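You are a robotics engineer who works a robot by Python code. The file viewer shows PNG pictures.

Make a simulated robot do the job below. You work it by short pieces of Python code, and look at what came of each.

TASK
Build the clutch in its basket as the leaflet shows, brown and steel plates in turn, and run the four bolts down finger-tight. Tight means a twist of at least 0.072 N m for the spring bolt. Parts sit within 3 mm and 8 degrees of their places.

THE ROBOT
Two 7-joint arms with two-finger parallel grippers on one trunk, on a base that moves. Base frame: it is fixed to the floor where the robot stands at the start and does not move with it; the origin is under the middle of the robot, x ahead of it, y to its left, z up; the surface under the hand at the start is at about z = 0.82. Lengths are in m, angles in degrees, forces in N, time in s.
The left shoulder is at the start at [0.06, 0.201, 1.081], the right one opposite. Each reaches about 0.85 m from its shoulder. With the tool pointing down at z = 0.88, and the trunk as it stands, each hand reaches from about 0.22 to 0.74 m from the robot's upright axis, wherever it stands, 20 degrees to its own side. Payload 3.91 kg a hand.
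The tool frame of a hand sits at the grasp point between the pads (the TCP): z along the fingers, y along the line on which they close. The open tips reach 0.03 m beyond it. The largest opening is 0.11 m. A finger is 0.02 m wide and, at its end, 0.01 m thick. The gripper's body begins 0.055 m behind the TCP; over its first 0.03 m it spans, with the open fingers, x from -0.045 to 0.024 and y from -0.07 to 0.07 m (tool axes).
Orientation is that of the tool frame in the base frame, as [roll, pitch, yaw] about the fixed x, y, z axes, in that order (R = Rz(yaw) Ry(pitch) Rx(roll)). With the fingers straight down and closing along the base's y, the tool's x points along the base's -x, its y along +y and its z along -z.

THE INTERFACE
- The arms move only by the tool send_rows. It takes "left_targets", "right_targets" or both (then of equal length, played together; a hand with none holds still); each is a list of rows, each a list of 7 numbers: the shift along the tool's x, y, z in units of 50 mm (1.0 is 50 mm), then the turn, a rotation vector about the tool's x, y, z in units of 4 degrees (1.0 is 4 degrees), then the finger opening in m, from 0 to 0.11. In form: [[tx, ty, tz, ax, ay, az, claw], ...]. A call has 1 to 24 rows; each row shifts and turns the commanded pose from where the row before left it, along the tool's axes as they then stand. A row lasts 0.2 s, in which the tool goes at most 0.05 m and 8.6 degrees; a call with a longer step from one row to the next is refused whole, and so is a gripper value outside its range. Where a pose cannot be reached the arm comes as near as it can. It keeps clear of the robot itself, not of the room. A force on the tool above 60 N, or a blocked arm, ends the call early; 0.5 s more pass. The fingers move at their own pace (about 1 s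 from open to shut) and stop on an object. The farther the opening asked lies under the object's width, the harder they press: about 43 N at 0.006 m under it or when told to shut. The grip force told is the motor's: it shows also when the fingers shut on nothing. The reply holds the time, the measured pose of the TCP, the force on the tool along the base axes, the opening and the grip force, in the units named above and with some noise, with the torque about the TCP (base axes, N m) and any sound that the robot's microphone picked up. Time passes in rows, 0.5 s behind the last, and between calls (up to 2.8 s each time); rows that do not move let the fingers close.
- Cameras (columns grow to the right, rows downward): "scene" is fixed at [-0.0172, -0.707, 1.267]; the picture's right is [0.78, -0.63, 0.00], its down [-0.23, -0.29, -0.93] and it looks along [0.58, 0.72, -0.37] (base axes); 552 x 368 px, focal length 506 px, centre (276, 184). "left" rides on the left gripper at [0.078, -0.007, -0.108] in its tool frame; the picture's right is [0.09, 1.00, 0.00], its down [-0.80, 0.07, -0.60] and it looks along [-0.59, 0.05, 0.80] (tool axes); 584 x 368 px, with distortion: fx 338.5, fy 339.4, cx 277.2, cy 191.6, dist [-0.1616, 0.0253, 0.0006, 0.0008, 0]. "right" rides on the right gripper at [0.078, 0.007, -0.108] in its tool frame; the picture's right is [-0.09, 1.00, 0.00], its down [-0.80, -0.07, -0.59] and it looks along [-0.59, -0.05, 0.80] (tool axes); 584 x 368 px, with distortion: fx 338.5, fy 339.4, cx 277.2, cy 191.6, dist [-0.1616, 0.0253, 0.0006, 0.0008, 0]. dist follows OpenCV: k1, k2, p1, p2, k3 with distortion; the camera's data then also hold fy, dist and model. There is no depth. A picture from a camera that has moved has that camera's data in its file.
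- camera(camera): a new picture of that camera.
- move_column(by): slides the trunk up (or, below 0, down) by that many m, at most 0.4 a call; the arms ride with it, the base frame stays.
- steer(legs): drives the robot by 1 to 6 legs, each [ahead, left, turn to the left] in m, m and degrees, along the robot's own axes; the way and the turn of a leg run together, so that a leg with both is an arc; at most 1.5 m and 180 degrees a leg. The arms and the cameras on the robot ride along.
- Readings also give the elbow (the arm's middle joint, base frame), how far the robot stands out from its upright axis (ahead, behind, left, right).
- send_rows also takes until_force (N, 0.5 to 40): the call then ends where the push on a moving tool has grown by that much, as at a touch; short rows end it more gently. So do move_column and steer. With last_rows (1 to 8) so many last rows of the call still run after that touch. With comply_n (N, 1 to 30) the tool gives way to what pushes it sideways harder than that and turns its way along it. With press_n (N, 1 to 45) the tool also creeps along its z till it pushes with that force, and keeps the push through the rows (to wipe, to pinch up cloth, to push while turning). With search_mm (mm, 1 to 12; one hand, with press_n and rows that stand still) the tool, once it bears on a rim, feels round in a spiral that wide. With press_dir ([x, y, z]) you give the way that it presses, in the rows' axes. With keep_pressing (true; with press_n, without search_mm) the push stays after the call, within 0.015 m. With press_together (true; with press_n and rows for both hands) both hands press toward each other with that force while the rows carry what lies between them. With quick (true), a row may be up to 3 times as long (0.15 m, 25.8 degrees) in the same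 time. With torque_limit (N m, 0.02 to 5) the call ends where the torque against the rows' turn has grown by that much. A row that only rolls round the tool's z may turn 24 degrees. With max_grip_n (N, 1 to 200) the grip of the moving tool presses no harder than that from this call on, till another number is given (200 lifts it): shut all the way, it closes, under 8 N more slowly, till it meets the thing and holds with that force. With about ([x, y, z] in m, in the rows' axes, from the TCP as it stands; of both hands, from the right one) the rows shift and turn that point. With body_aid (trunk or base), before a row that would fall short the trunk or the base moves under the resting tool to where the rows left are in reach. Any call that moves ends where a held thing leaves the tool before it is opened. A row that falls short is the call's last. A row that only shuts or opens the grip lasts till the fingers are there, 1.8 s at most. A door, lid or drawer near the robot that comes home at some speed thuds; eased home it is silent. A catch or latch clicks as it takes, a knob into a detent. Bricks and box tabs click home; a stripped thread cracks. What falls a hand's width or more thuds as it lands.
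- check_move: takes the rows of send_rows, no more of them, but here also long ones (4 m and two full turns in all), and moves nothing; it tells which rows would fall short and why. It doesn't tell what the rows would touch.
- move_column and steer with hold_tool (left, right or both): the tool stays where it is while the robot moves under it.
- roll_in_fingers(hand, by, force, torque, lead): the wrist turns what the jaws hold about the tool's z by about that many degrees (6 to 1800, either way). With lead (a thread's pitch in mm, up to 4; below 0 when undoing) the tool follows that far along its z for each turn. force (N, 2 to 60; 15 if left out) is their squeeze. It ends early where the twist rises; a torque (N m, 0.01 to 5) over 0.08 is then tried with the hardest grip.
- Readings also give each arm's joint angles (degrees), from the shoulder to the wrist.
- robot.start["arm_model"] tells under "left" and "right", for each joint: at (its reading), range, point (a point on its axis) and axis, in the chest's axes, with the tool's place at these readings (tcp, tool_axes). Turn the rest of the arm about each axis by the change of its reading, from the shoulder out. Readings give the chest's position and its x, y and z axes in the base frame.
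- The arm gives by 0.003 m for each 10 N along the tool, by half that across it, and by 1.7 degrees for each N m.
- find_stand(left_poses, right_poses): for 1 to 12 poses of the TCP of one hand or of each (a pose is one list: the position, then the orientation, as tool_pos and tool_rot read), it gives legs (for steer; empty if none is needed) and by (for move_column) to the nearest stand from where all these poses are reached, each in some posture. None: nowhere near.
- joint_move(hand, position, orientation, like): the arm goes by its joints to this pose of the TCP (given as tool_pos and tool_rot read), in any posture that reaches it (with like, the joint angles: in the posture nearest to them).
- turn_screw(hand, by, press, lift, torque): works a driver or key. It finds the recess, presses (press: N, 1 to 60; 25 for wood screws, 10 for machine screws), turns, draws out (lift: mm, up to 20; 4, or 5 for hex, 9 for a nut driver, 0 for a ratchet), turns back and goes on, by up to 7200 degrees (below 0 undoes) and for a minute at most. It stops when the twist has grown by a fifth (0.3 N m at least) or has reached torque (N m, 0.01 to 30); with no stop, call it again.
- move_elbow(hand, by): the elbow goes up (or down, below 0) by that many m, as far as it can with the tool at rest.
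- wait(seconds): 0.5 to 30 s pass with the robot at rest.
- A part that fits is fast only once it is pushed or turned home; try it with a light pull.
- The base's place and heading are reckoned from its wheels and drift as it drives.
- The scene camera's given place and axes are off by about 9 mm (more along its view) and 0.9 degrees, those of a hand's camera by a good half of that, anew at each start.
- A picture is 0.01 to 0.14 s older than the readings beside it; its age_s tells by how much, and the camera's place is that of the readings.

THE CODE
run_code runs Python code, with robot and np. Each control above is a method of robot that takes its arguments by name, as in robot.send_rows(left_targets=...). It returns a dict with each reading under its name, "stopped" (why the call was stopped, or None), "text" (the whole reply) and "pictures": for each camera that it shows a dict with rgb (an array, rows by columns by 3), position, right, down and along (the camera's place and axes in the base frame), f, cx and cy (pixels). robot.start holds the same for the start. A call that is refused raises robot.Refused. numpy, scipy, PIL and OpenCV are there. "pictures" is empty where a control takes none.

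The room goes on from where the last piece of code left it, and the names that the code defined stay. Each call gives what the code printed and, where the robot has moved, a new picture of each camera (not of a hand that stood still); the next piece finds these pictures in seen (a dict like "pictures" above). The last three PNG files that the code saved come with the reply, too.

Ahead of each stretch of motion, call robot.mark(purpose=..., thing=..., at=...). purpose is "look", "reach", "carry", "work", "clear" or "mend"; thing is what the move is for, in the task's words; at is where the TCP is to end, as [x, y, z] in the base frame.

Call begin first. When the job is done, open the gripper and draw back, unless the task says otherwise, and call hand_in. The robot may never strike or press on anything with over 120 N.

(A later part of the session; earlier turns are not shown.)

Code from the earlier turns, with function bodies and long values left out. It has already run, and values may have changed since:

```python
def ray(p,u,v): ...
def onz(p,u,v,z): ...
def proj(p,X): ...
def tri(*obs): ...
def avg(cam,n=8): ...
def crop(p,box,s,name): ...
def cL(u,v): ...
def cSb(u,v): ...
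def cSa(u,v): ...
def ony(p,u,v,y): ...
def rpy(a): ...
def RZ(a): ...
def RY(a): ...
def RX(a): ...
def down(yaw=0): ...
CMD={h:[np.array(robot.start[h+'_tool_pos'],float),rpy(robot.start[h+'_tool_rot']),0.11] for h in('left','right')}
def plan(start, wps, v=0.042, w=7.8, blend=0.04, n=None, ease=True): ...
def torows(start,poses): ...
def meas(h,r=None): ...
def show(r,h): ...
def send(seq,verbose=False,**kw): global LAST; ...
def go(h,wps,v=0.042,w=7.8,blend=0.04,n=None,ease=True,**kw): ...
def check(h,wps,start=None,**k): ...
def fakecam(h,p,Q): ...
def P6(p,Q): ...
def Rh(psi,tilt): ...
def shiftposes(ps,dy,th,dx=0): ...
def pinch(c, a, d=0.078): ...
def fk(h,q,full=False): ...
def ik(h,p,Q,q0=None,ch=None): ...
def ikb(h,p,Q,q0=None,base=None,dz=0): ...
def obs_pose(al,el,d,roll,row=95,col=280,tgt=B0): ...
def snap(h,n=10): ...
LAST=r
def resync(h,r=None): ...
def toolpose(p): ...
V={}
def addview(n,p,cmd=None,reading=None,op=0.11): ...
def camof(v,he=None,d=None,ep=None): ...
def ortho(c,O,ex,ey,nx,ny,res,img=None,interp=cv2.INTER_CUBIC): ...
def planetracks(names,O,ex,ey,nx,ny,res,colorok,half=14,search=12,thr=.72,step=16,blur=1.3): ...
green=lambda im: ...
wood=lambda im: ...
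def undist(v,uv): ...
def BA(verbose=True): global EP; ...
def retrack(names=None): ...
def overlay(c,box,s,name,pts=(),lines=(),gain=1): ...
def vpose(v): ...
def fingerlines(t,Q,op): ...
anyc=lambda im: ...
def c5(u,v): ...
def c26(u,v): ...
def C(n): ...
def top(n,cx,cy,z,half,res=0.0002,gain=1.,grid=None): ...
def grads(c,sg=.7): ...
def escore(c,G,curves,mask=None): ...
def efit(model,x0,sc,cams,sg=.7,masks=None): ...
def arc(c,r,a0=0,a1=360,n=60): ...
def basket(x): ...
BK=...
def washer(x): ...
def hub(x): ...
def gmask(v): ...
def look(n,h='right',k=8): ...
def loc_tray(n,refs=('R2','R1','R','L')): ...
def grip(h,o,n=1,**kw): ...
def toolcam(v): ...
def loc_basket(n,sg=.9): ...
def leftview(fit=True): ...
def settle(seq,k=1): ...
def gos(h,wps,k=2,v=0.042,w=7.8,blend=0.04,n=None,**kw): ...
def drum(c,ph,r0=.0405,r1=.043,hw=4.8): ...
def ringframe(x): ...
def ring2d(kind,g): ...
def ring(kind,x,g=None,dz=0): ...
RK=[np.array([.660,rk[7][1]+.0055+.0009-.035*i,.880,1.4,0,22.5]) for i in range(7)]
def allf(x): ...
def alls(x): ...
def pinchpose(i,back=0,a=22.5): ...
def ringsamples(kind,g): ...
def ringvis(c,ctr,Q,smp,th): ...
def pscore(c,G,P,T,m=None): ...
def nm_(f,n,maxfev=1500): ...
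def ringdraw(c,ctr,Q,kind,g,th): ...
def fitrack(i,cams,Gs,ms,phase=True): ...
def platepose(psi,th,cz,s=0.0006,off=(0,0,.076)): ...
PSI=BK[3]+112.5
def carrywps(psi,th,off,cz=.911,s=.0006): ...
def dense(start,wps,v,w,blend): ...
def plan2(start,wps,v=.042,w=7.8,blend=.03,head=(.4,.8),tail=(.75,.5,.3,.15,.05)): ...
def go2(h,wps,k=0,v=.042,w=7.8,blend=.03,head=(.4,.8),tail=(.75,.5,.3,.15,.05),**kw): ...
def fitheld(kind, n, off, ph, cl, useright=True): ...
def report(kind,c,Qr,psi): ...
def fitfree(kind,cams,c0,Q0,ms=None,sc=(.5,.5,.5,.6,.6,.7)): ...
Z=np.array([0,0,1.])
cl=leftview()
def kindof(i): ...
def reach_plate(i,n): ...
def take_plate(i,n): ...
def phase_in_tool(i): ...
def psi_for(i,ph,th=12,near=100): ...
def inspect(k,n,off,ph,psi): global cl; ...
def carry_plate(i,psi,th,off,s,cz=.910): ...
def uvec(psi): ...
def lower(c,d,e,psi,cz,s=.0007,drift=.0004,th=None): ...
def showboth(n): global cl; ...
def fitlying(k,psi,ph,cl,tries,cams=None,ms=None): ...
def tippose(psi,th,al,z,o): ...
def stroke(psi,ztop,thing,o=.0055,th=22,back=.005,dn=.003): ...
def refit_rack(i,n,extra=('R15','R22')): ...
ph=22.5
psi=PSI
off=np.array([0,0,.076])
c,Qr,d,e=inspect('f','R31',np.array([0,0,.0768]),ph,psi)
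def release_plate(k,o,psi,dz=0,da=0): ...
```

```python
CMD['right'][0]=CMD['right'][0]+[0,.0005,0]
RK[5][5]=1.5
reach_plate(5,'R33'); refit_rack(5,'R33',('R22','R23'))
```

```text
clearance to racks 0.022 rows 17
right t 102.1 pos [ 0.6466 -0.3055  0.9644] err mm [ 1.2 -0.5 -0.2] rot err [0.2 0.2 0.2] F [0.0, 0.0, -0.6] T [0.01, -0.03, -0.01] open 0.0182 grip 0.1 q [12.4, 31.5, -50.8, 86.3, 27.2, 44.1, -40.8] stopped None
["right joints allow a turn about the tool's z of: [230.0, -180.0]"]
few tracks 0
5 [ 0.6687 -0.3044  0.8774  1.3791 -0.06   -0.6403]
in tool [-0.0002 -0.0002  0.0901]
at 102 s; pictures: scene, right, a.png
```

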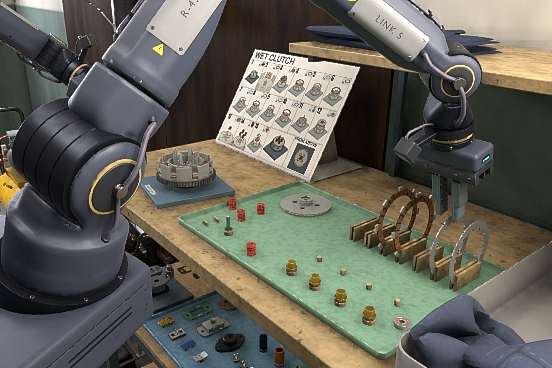

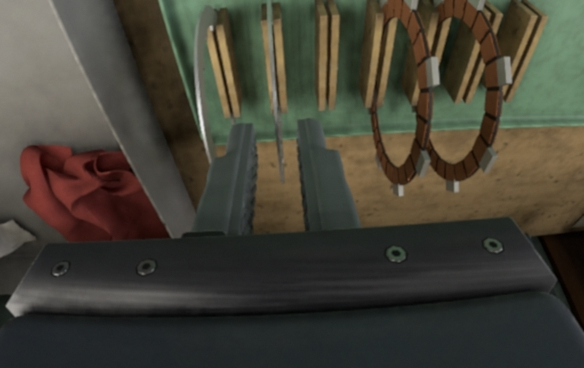

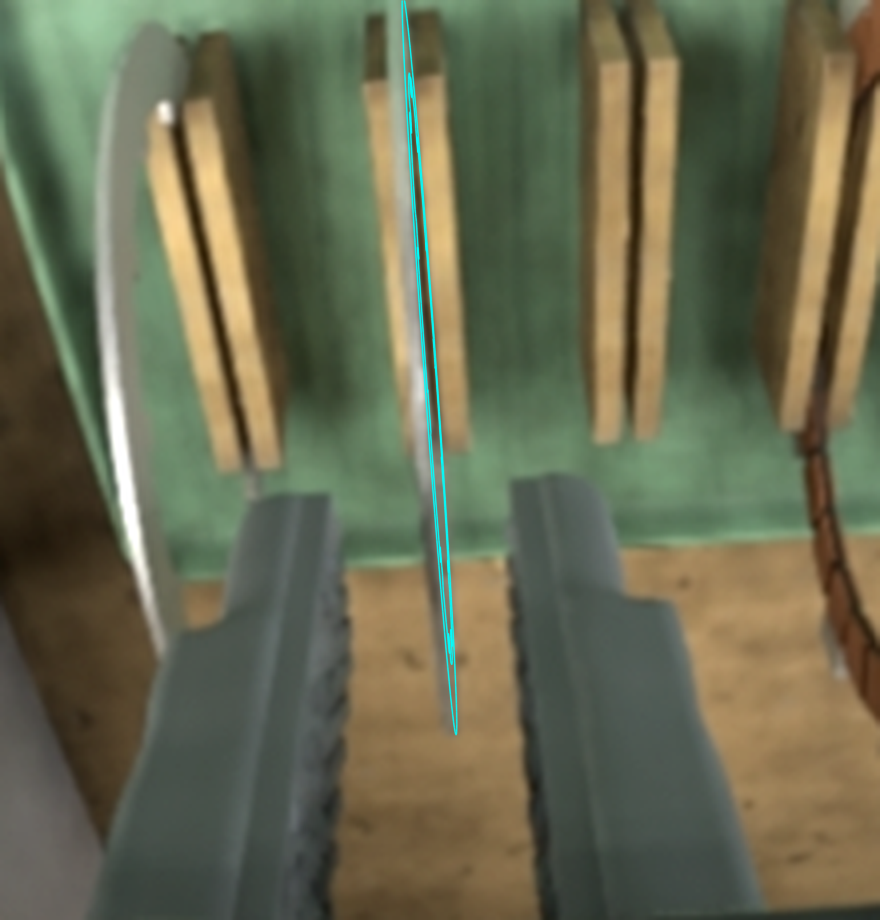

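```python
RK[5][5]=0.2
take_plate(5,'R34'); ph=phase_in_tool(5); psi=psi_for(5,ph); print(ph,psi); off=np.array([0,0,.0768])
carry_plate(5,psi,11.5,off,-.0002)
c,Qr,d,e=inspect('s','R35',off,ph,psi)
```

```text
right t 103.9 pos [ 0.649  -0.3038  0.9518] err mm [-0.  1.  1.] rot err [-0.   0.3  0.1] F [0.3, 0.0, -0.6] T [0.01, -0.03, -0.01] open 0.013 grip 0.1 q [13.9, 33.1, -49.5, 86.0, 28.2, 42.7, -41.4] stopped None
["right joints allow a turn about the tool's z of: [230.0, -180.0]"]
right t 104.5 pos [ 0.6485 -0.3043  0.9518] err mm [-0.5  0.5  1. ] rot err [ 0.5 -0.1  0.2] F [-0.3, -0.6, -0.3] T [0.0, 0.01, -0.01] open 0.0009 grip 43.2 q [14.3, 32.9, -49.1, 86.2, 28.6, 42.6, -41.9] stopped None
["right joints allow a turn about the tool's z of: [230.0, -180.0]"]
14.800000096725256 95.20942045953745
clearance 0.024 22
right t 109.2 pos [0.5167 0.2089 0.9261] err mm [-0.4 -0.1  0.8] rot err [ 0.1  0.  -0.1] F [-0.4, -0.3, -0.6] T [-0.05, 0.01, 0.02] open 0.0009 grip 42.9 q [0.4, 56.4, -17.8, 99.0, 98.0, 69.3, -68.4] stopped None
["right joints allow a turn about the tool's z of: [240.0, -100.0]"]
R35 pose [0.5158 0.2086 0.9253] -cmd mm [-1.3 -0.3  0. ] rot-cmd [ 0.08 -0.02  0.02]
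centre z 0.9108 along -1.79 across 1.35 mm; tilt 12.1 roll -0.2; phase err 0.38
in tool [0.0001 0.0004 0.0755]
at 109 s; pictures: scene, right, a.png, b.png
```

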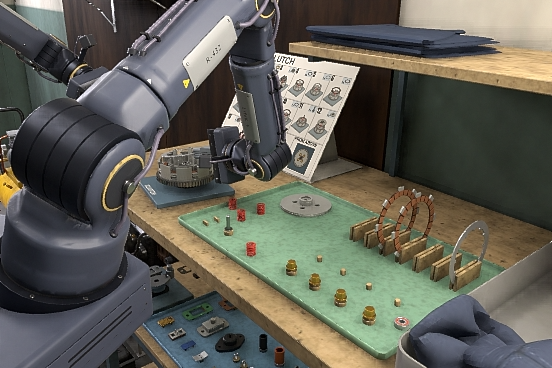

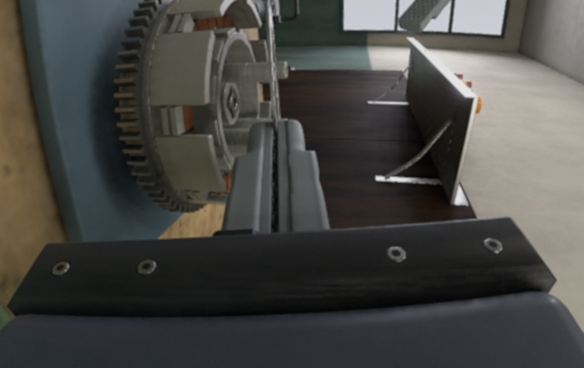

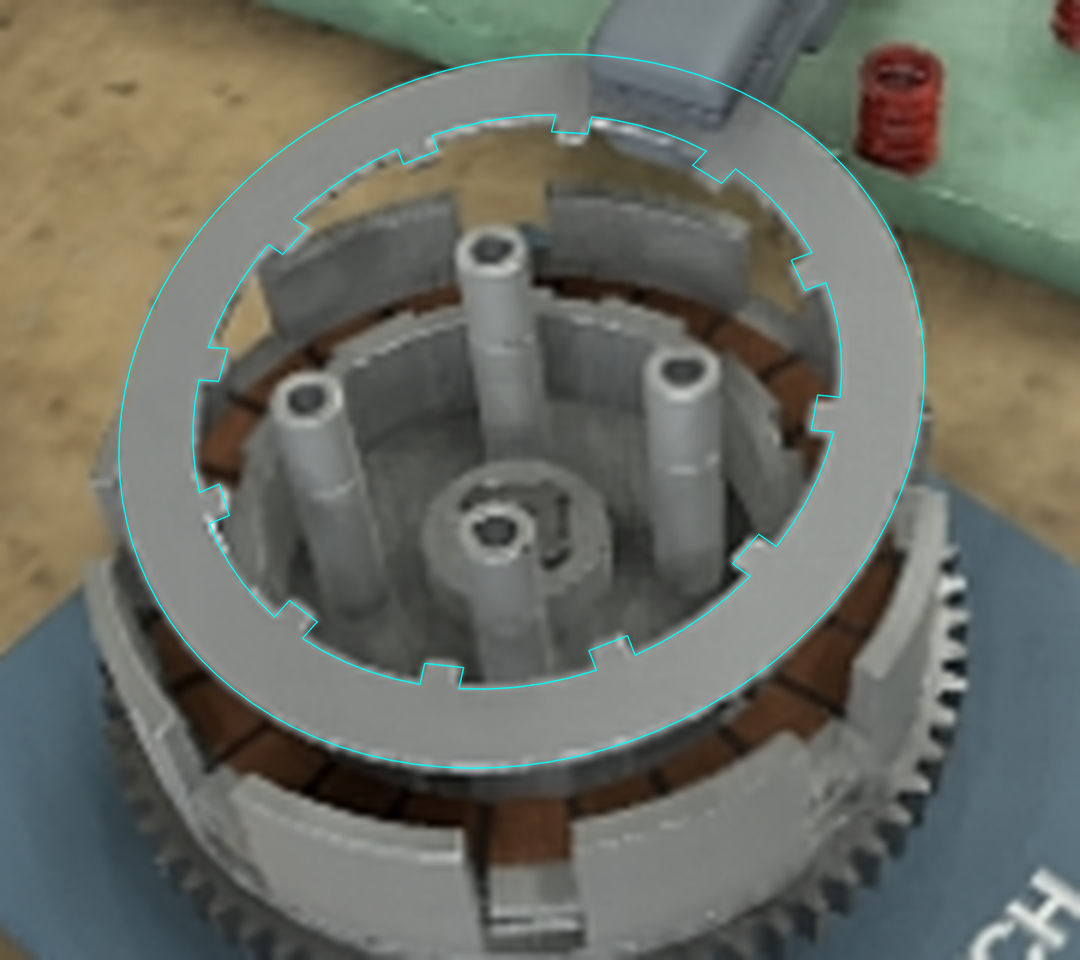

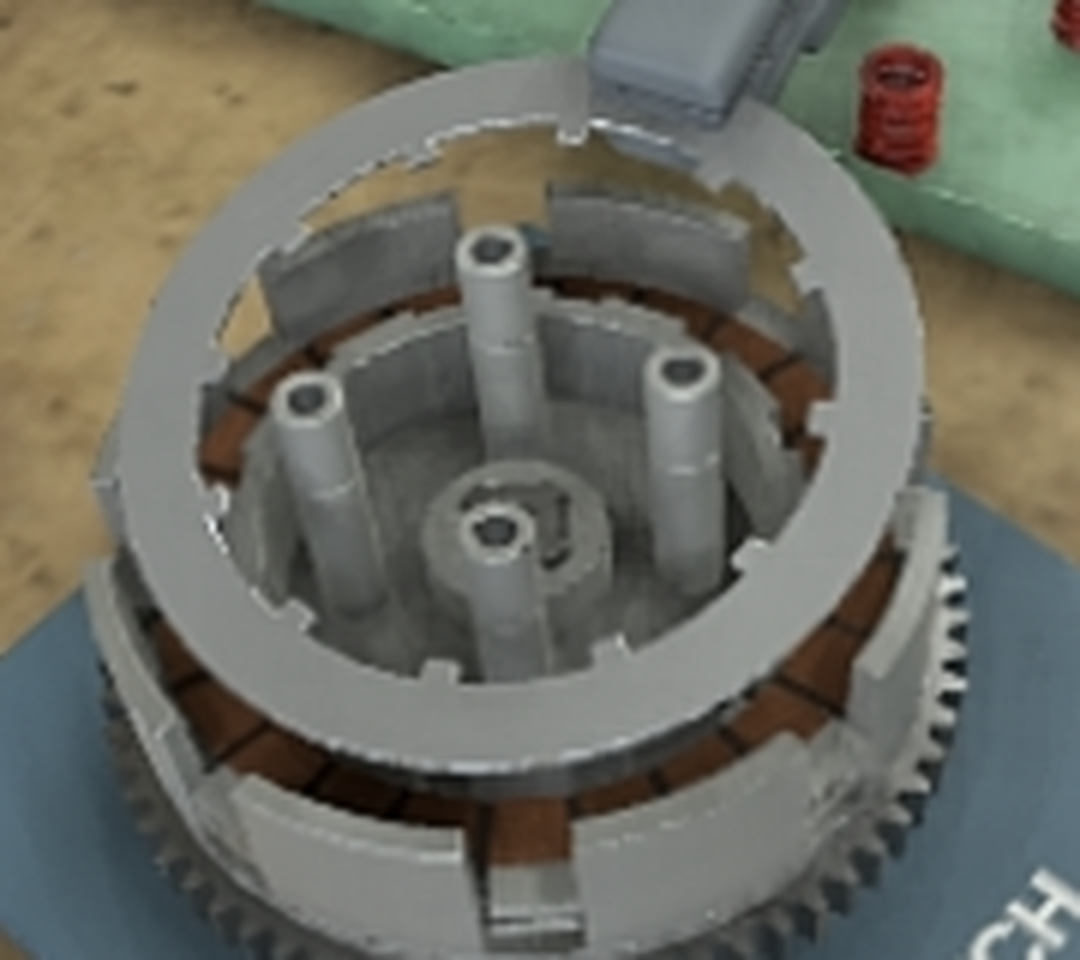

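```python
r=lower(c,d,e,psi,.8945,s=.0006,drift=0)
c,Qr,d,e=inspect('s','R36',np.array([0,0,.0762]),ph,psi)
```

```text
right t 110.5 pos [0.517  0.2114 0.9113] err mm [-0.5 -0.   2.2] rot err [0.1 0.  0.3] F [0.8, -2.2, 0.8] T [-0.05, -0.01, 0.06] open 0.0009 grip 42.8 q [1.0, 59.0, -17.2, 97.4, 98.5, 69.2, -69.5] stopped None
["right joints allow a turn about the tool's z of: [240.0, -100.0]"]
R36 pose [0.5168 0.2102 0.91  ] -cmd mm [-0.7 -1.3  0.9] rot-cmd [0.21 0.   0.3 ]
centre z 0.8948 along 1.51 across -0.23 mm; tilt 11.6 roll -0.5; phase err -0.02
in tool [-0.0003  0.      0.0775]
at 111 s; pictures: scene, right, a.png, b.png
```

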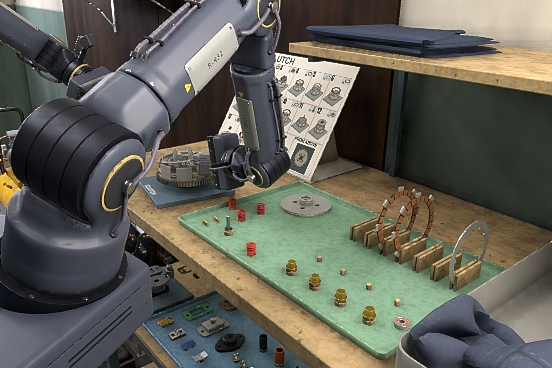

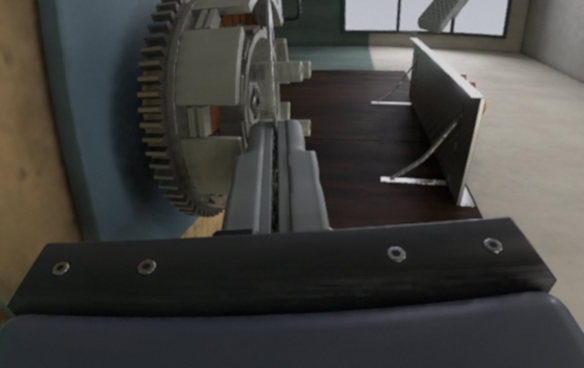

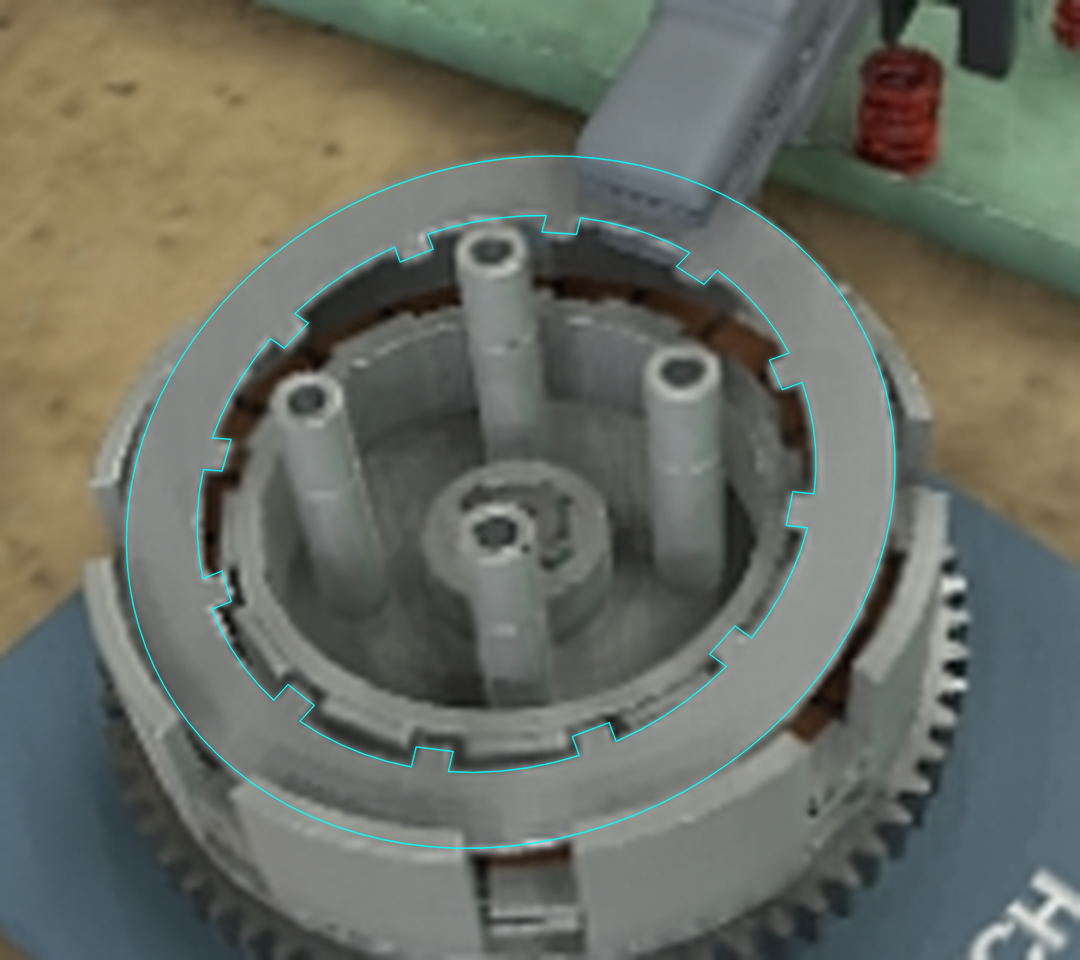

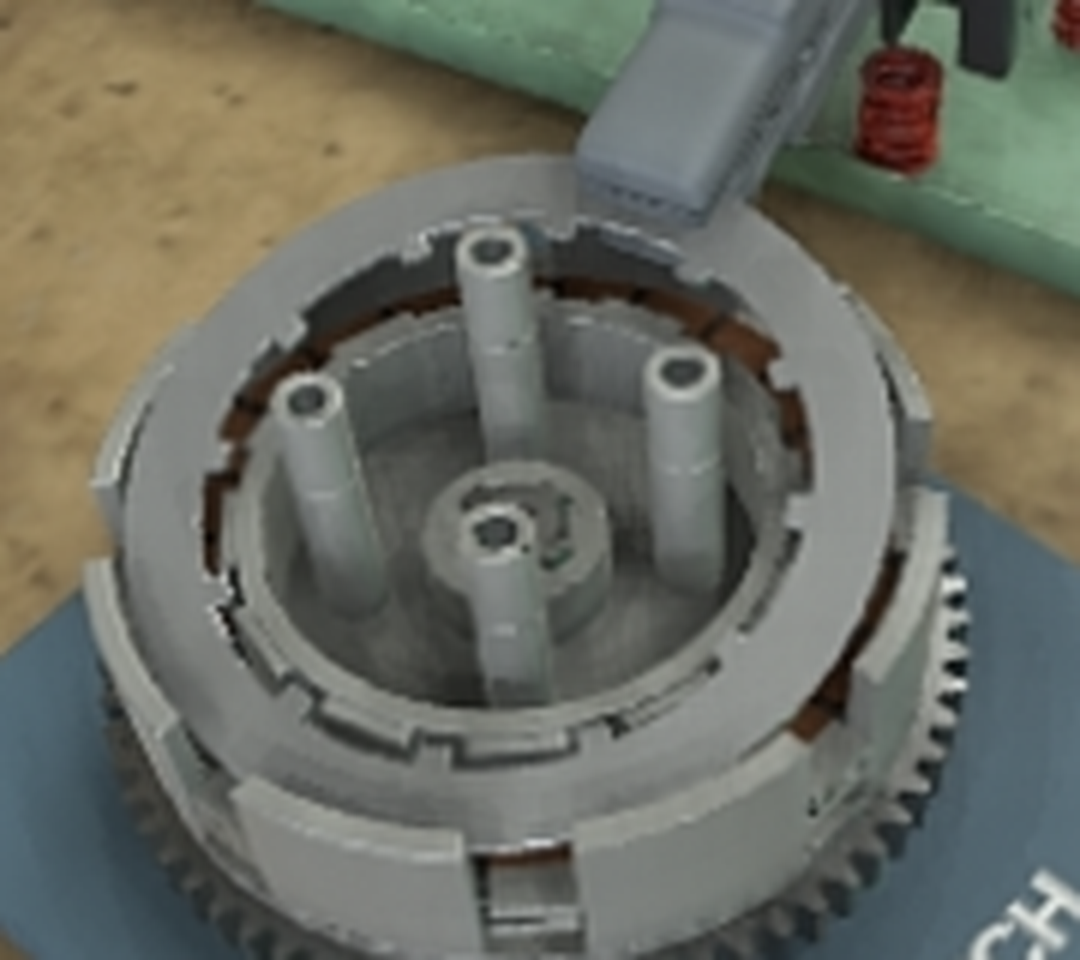

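```python
def release_plate(k,o,psi,dz=0,da=0,dw=0):
    p,Q=CMD['right'][:2]; u,w_=uvec(psi); p=p+Z*dz+u*da+w_*dw
    robot.mark(purpose='clear',thing='brown plate' if k=='f' else 'steel plate',at=list(p-Q.apply([0,0,.028])))
    return send({'right':[(p,Q,0)]+[(p,Q,o)]*2+[(p-Q.apply([0,0,d]),Q,o) for d in(.003,.007,.012,.019,.028)]})
r=release_plate('s',.005,psi,-.0003,-.0013,.0003); showboth('R37')
```

```text
right t 113.1 pos [0.5186 0.184  0.9145] err mm [-1.   1.2  0.2] rot err [ 0.   0.  -0.2] F [0.2, 0.0, -0.5] T [-0.01, 0.01, 0.01] open 0.0054 grip 0.0 q [2.7, 56.8, -19.5, 100.0, 96.8, 71.9, -70.2] stopped None
["right joints allow a turn about the tool's z of: [240.0, -100.0]"]
at 113 s; pictures: scene, right, a.png, b.png
```

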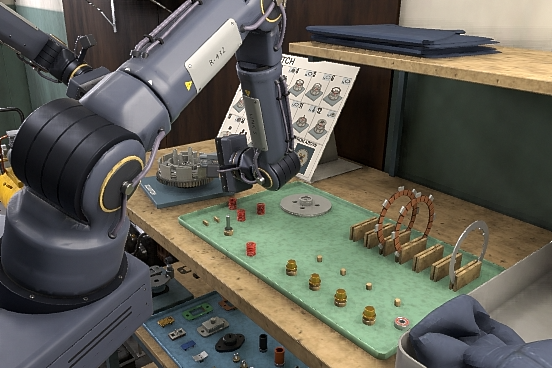

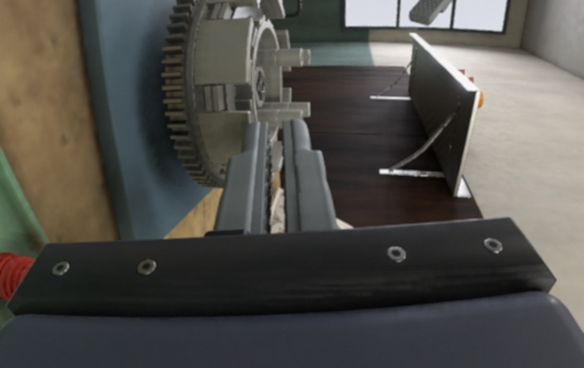

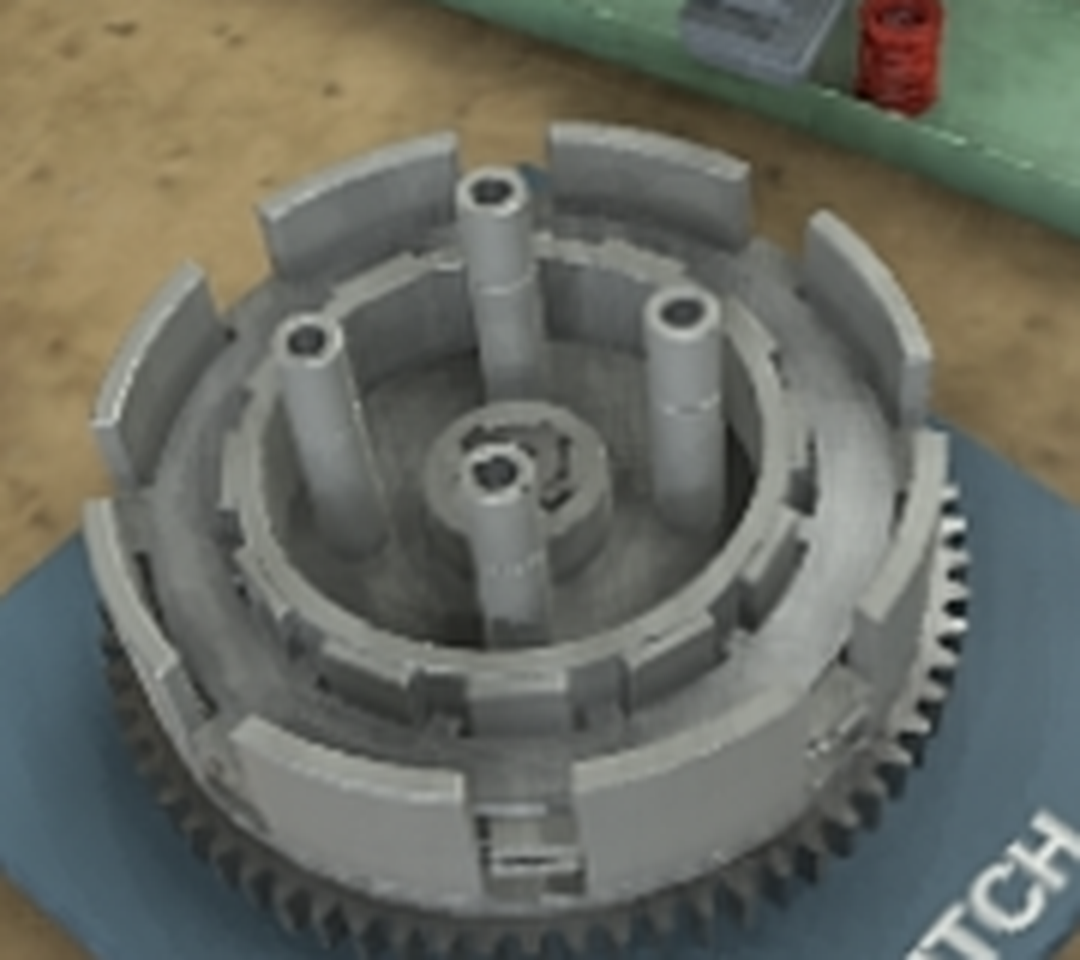

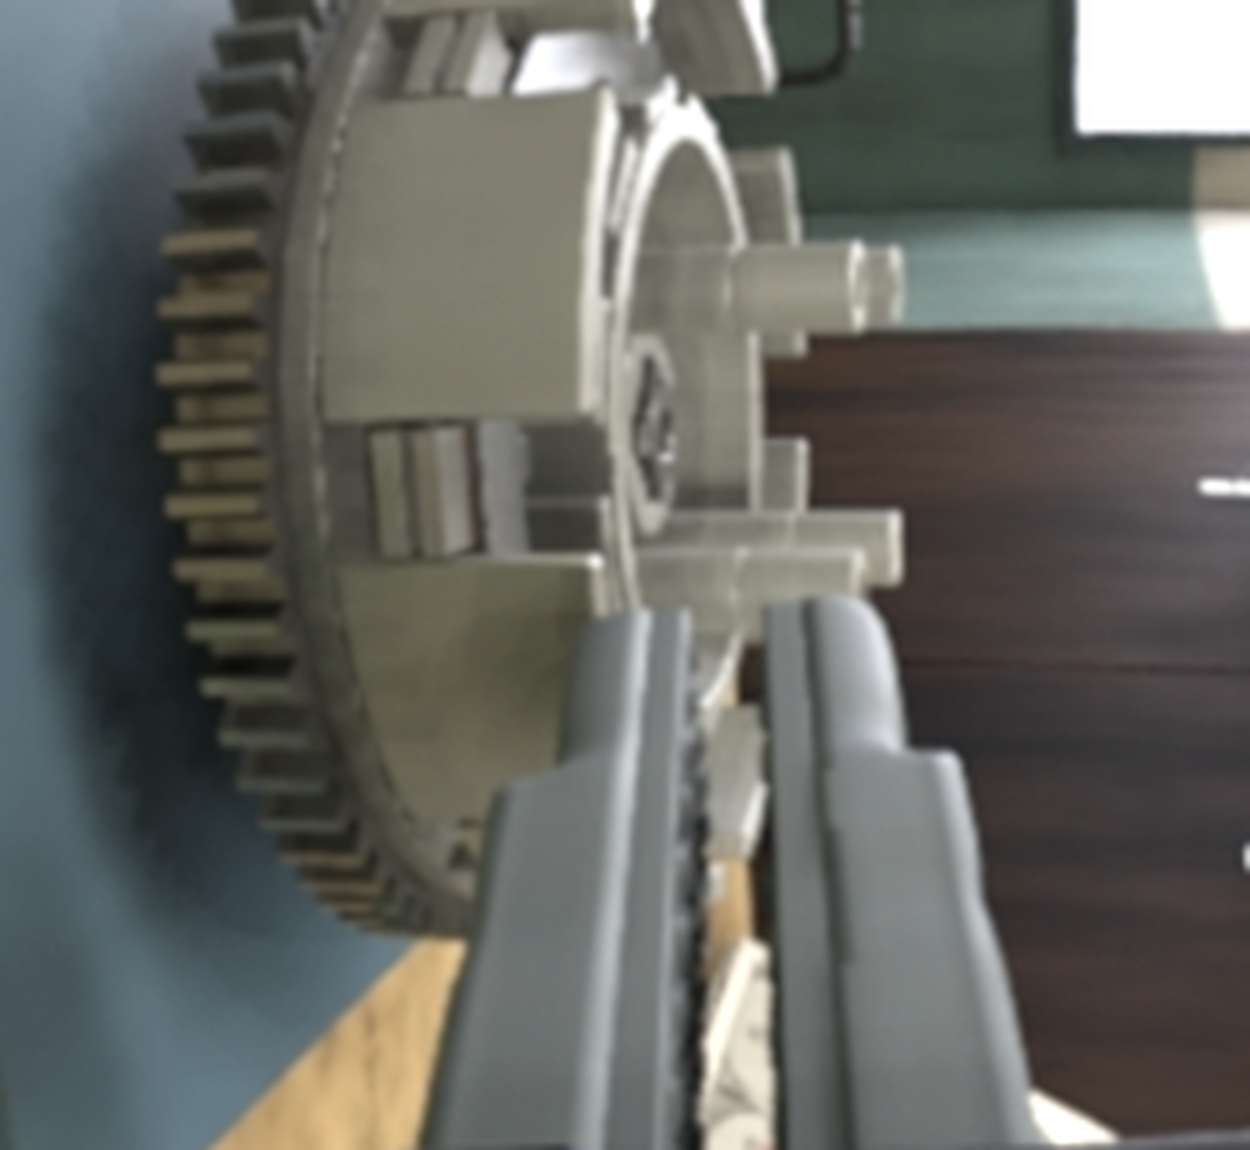

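```python
print(LAST['right_elbow'],LAST['left_elbow'])
reach_plate(2,'R38'); refit_rack(2,'R38',('R15','R22','R28'))
```

```text
[0.4354, -0.0642, 1.2504] [0.077, 0.4356, 1.2912]
clearance to racks 0.033 rows 17
right t 117.0 pos [ 0.6317 -0.1993  0.9681] err mm [0.4 1.2 0.6] rot err [-0.1 -0.1  0.2] F [-0.1, 0.5, -0.7] T [0.0, 0.01, 0.0] open 0.0173 grip 0.1 q [-13.5, 33.3, -65.3, 102.0, 40.9, 30.4, -42.7] stopped None
["right joints allow a turn about the tool's z of: [230.0, -200.0]"]
R38 43 res 0.27 pose [ 0.6326 -0.1996  0.9667] -cmd mm [ 1.3  0.8 -0.8] rot-cmd [-0.15 -0.05  0.17]
2 [ 0.6657 -0.1995  0.8842  1.5287 -0.1394  0.    ]
in tool [ 0.0011 -0.0006  0.0889]
at 117 s; pictures: scene, right, a.png
```

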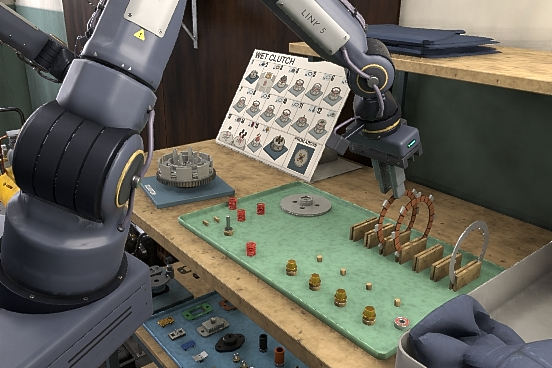

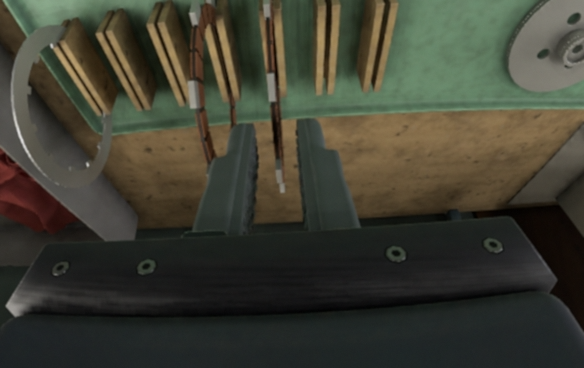

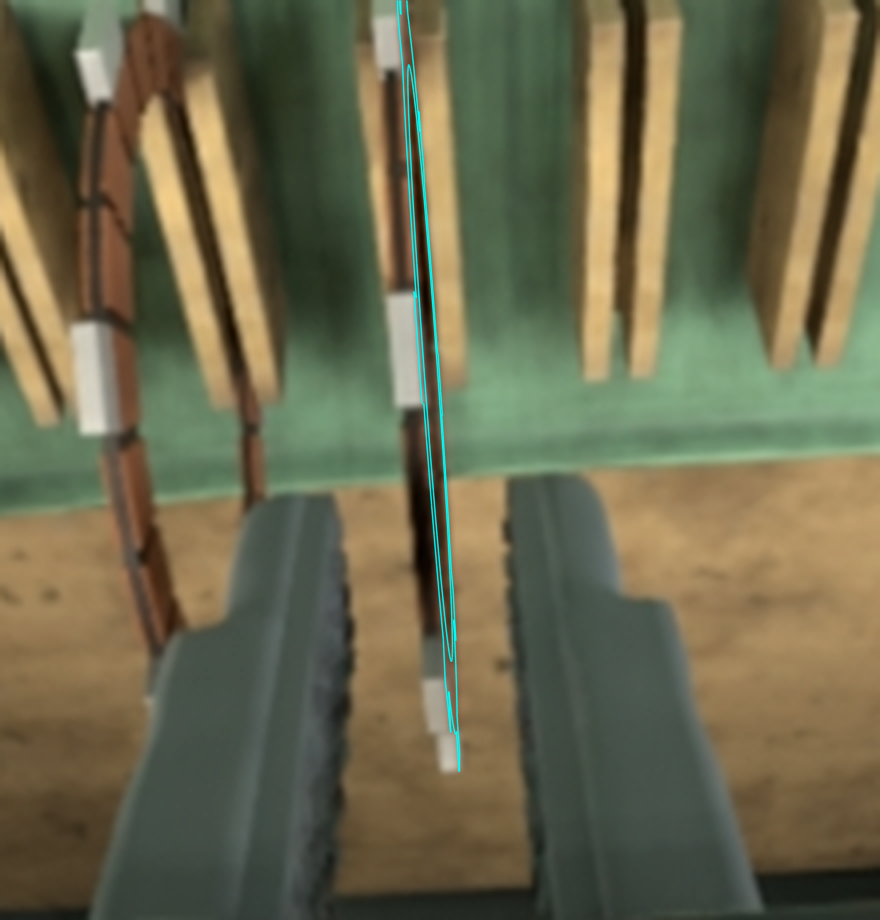

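```python
CMD['right'][0]=CMD['right'][0]+[.0004,.0004,-.0002]
take_plate(2,'R39'); ph=22.5; psi=PSI-.2; off=np.array([0.0005,0,.0762])
carry_plate(2,psi,11,off,.0002)
c,Qr,d,e=inspect('f','R40',off,ph,psi); print(LAST['right_elbow'])
```

```text
right t 118.0 pos [ 0.637  -0.2008  0.956 ] err mm [ 0.4 -0.7  1.6] rot err [-0.1 -0.   0.3] F [0.1, -0.1, -0.1] T [0.0, 0.0, -0.01] open 0.0134 grip 0.1 q [-10.6, 34.4, -62.7, 101.4, 42.4, 29.3, -44.0] stopped None
["right joints allow a turn about the tool's z of: [230.0, -200.0]"]
right t 118.8 pos [ 0.6374 -0.2007  0.9558] err mm [ 0.8 -0.6  1.4] rot err [-0.1  0.2  0.3] F [-0.4, 0.0, -0.5] T [0.04, 0.01, 0.02] open 0.002 grip 42.7 q [-10.5, 34.5, -62.6, 101.3, 42.3, 29.4, -43.9] stopped None
["right joints allow a turn about the tool's z of: [230.0, -200.0]"]
clearance 0.034 20
right t 123.4 pos [0.5256 0.2119 0.9267] err mm [-1.2  0.5  2.2] rot err [-0.1 -0.2  0.1] F [0.3, -0.7, 0.0] T [-0.04, -0.02, -0.02] open 0.002 grip 43.0 q [0.3, 59.3, -19.6, 90.8, 90.2, 74.1, -62.0] stopped None
["right joints allow a turn about the tool's z of: [230.0, -110.0]"]
R40 pose [0.5248 0.2126 0.9248] -cmd mm [-2.   1.2  0.3] rot-cmd [-0.   -0.26 -0.04]
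centre z 0.9103 along 0.96 across 1.00 mm; tilt 11.6 roll 0.1; phase err -0.38
in tool [-0.     -0.0001  0.0754]
[0.434, -0.0481, 1.2411]
at 123 s; pictures: scene, right, a.png, b.png
```

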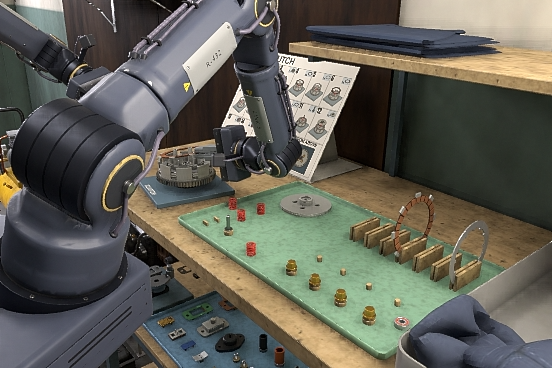

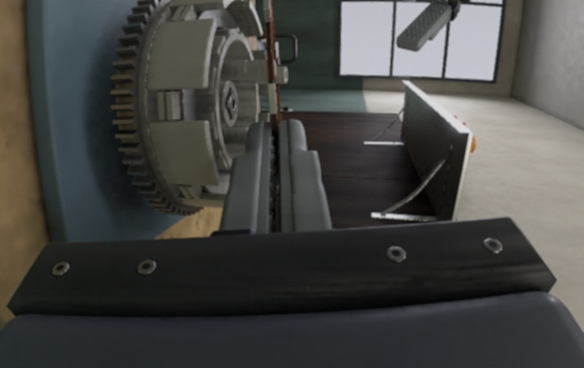

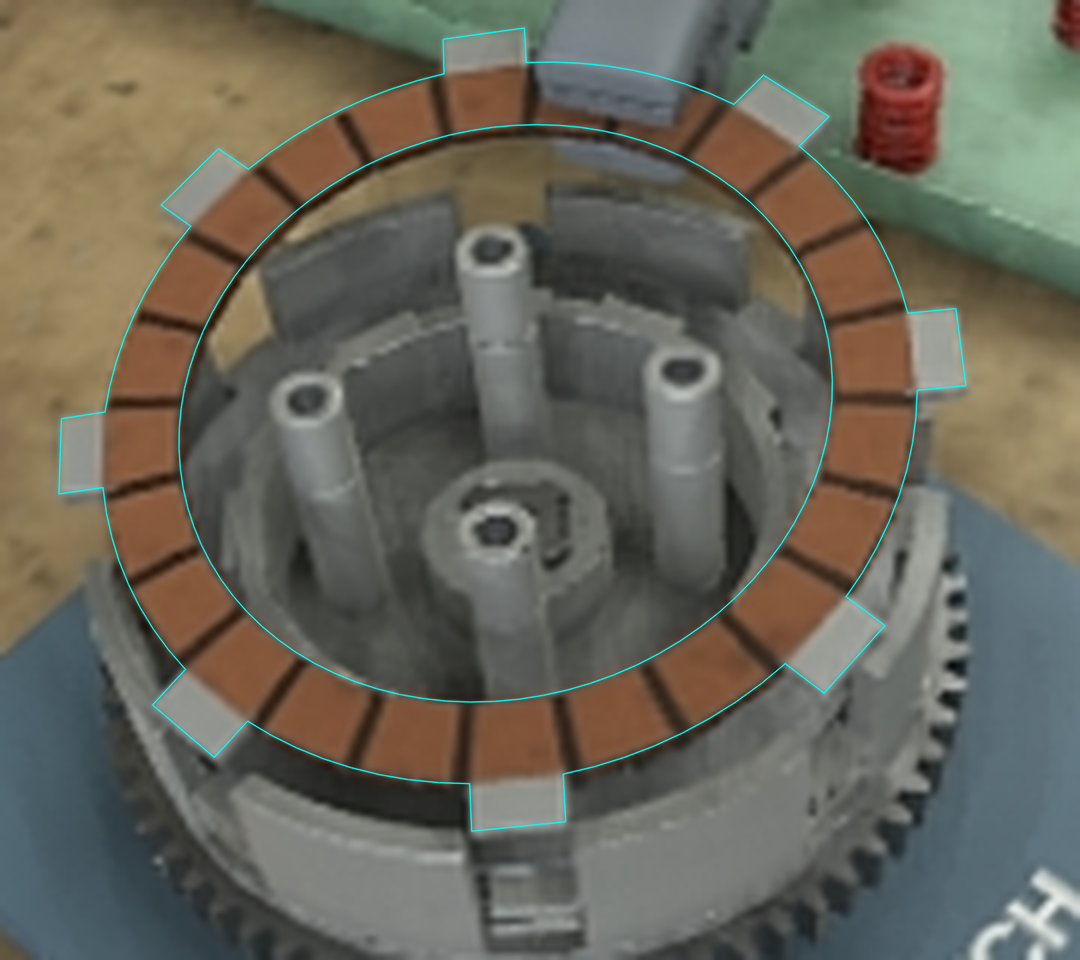

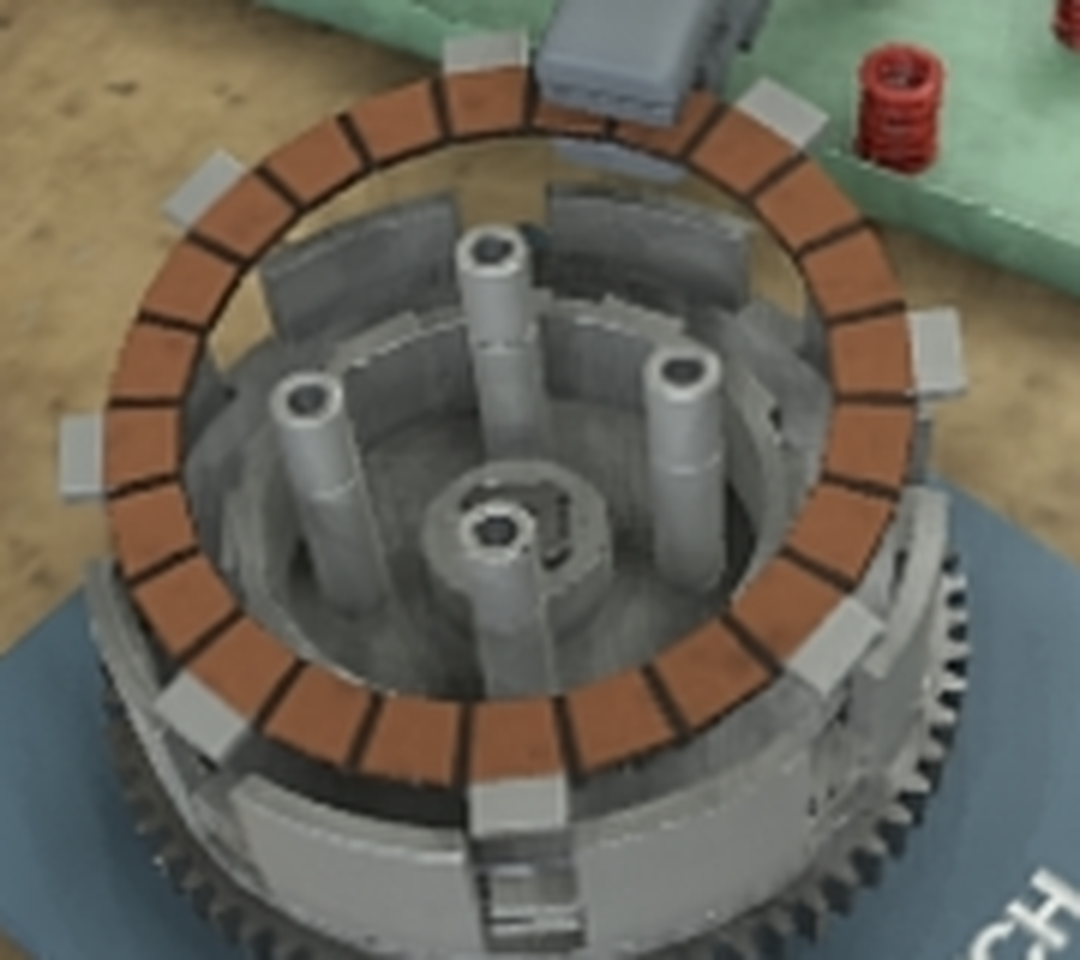

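```python
r=lower(c,d,e*.7,psi,.8953,s=.0003,drift=0)
c,Qr,d,e=inspect('f','R41',np.array([0,0,.076]),ph,psi)
```

```text
right t 124.5 pos [0.5263 0.2117 0.9132] err mm [-1.8  0.7  3.7] rot err [ 0.  -0.2 -0.2] F [-0.8, -0.2, -0.6] T [-0.03, 0.01, 0.0] open 0.002 grip 43.0 q [1.4, 61.3, -19.3, 89.6, 90.3, 74.3, -63.1] stopped None
["right joints allow a turn about the tool's z of: [230.0, -110.0]"]
R41 pose [0.5246 0.2079 0.9105] -cmd mm [-3.4 -3.1  0.9] rot-cmd [ 0.05 -0.19 -0.1 ]
centre z 0.8949 along -1.36 across -0.32 mm; tilt 12.2 roll -0.1; phase err -0.33
in tool [-0.0029 -0.0008  0.0778]
at 125 s; pictures: scene, right, a.png, b.png
```

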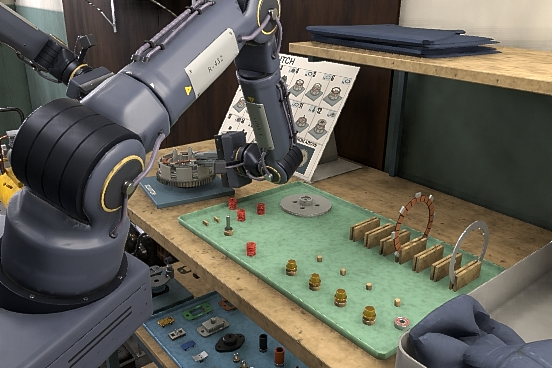

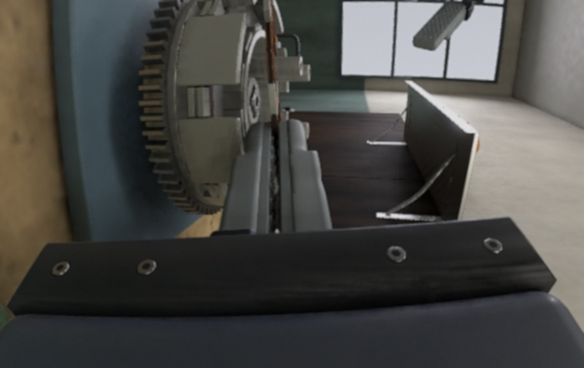

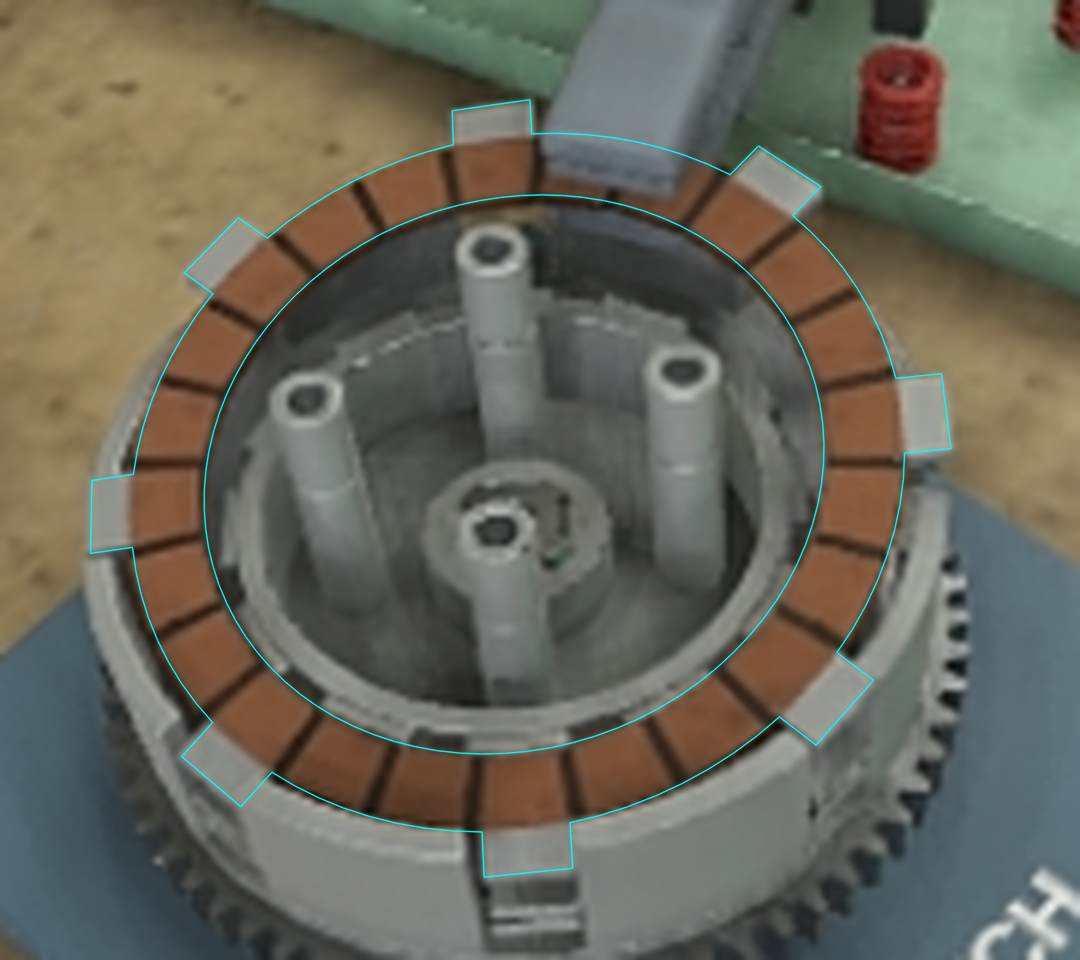

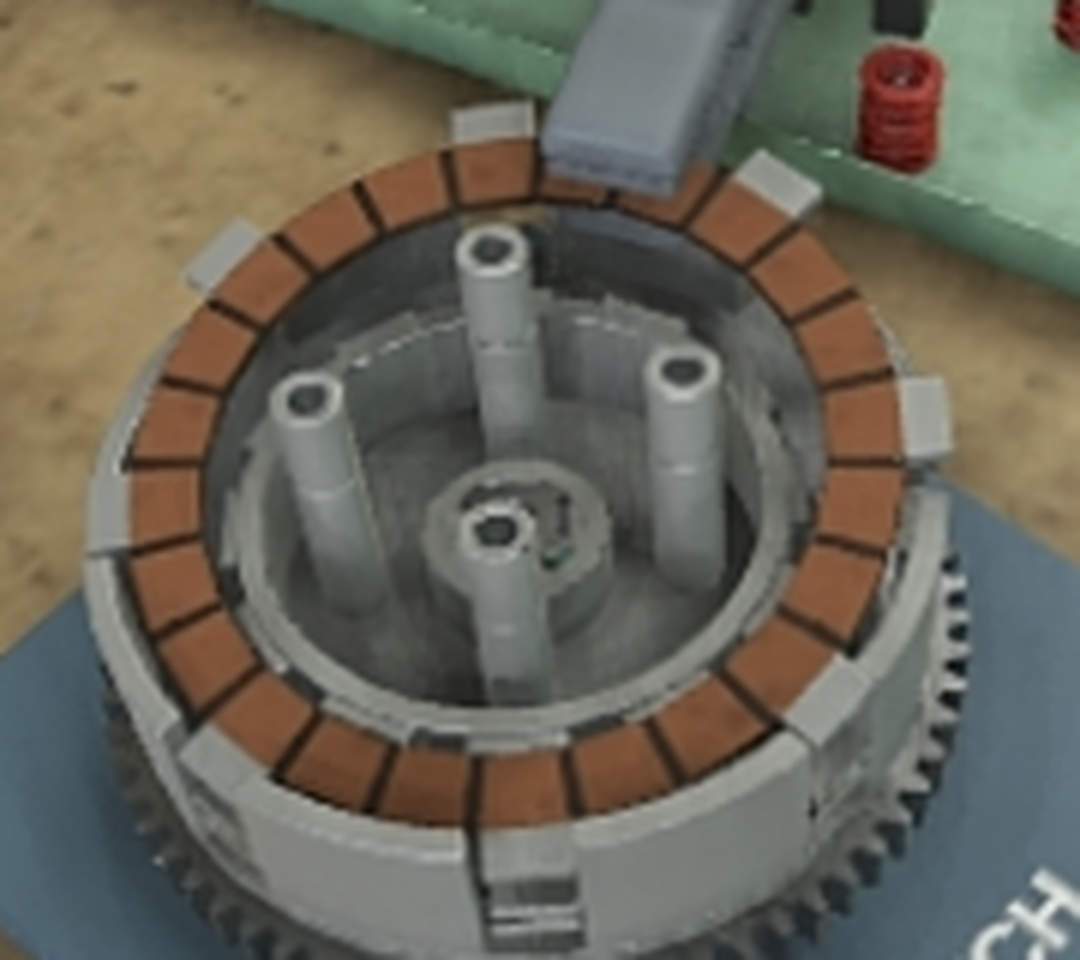

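```python
for n in('R18','R25','R31','R36','R41'): print(n,V[n]['t'],V[n]['d'][:3]*1e3)
V['R41']['d']=np.zeros(6)
c,Qr=fitheld('f','R41',np.array([0,0,.076]),ph,cl,useright=False); d,e=report('f',c,Qr,psi)
c,Qr,s=fitfree('f',[cl],c,Qr); d,e=report('f',c,Qr,psi)
overlay(C('R41'),(180,0,380,230),5,'b.png',lines=basket(BK),gain=1.4);
```

```text
R18 [0.5253 0.2128 0.9124] [ 0.443  -1.4171 -0.1746]
R25 [0.518  0.2087 0.912 ] [ 0.3978  2.0551 -0.3527]
R31 [0.5258 0.2122 0.9111] [ 0.2255  0.6505 -0.4549]
R36 [0.5169 0.2113 0.9102] [-0.1645 -1.1415 -0.2128]
R41 [0.5266 0.2111 0.9113] [-2.0113 -3.2492 -0.8646]
centre z 0.8963 along -0.37 across 0.16 mm; tilt 11.2 roll 0.2; phase err -0.22
centre z 0.8962 along -0.45 across 0.11 mm; tilt 11.3 roll 0.2; phase err -0.23
at 125 s; pictures: b.png
```

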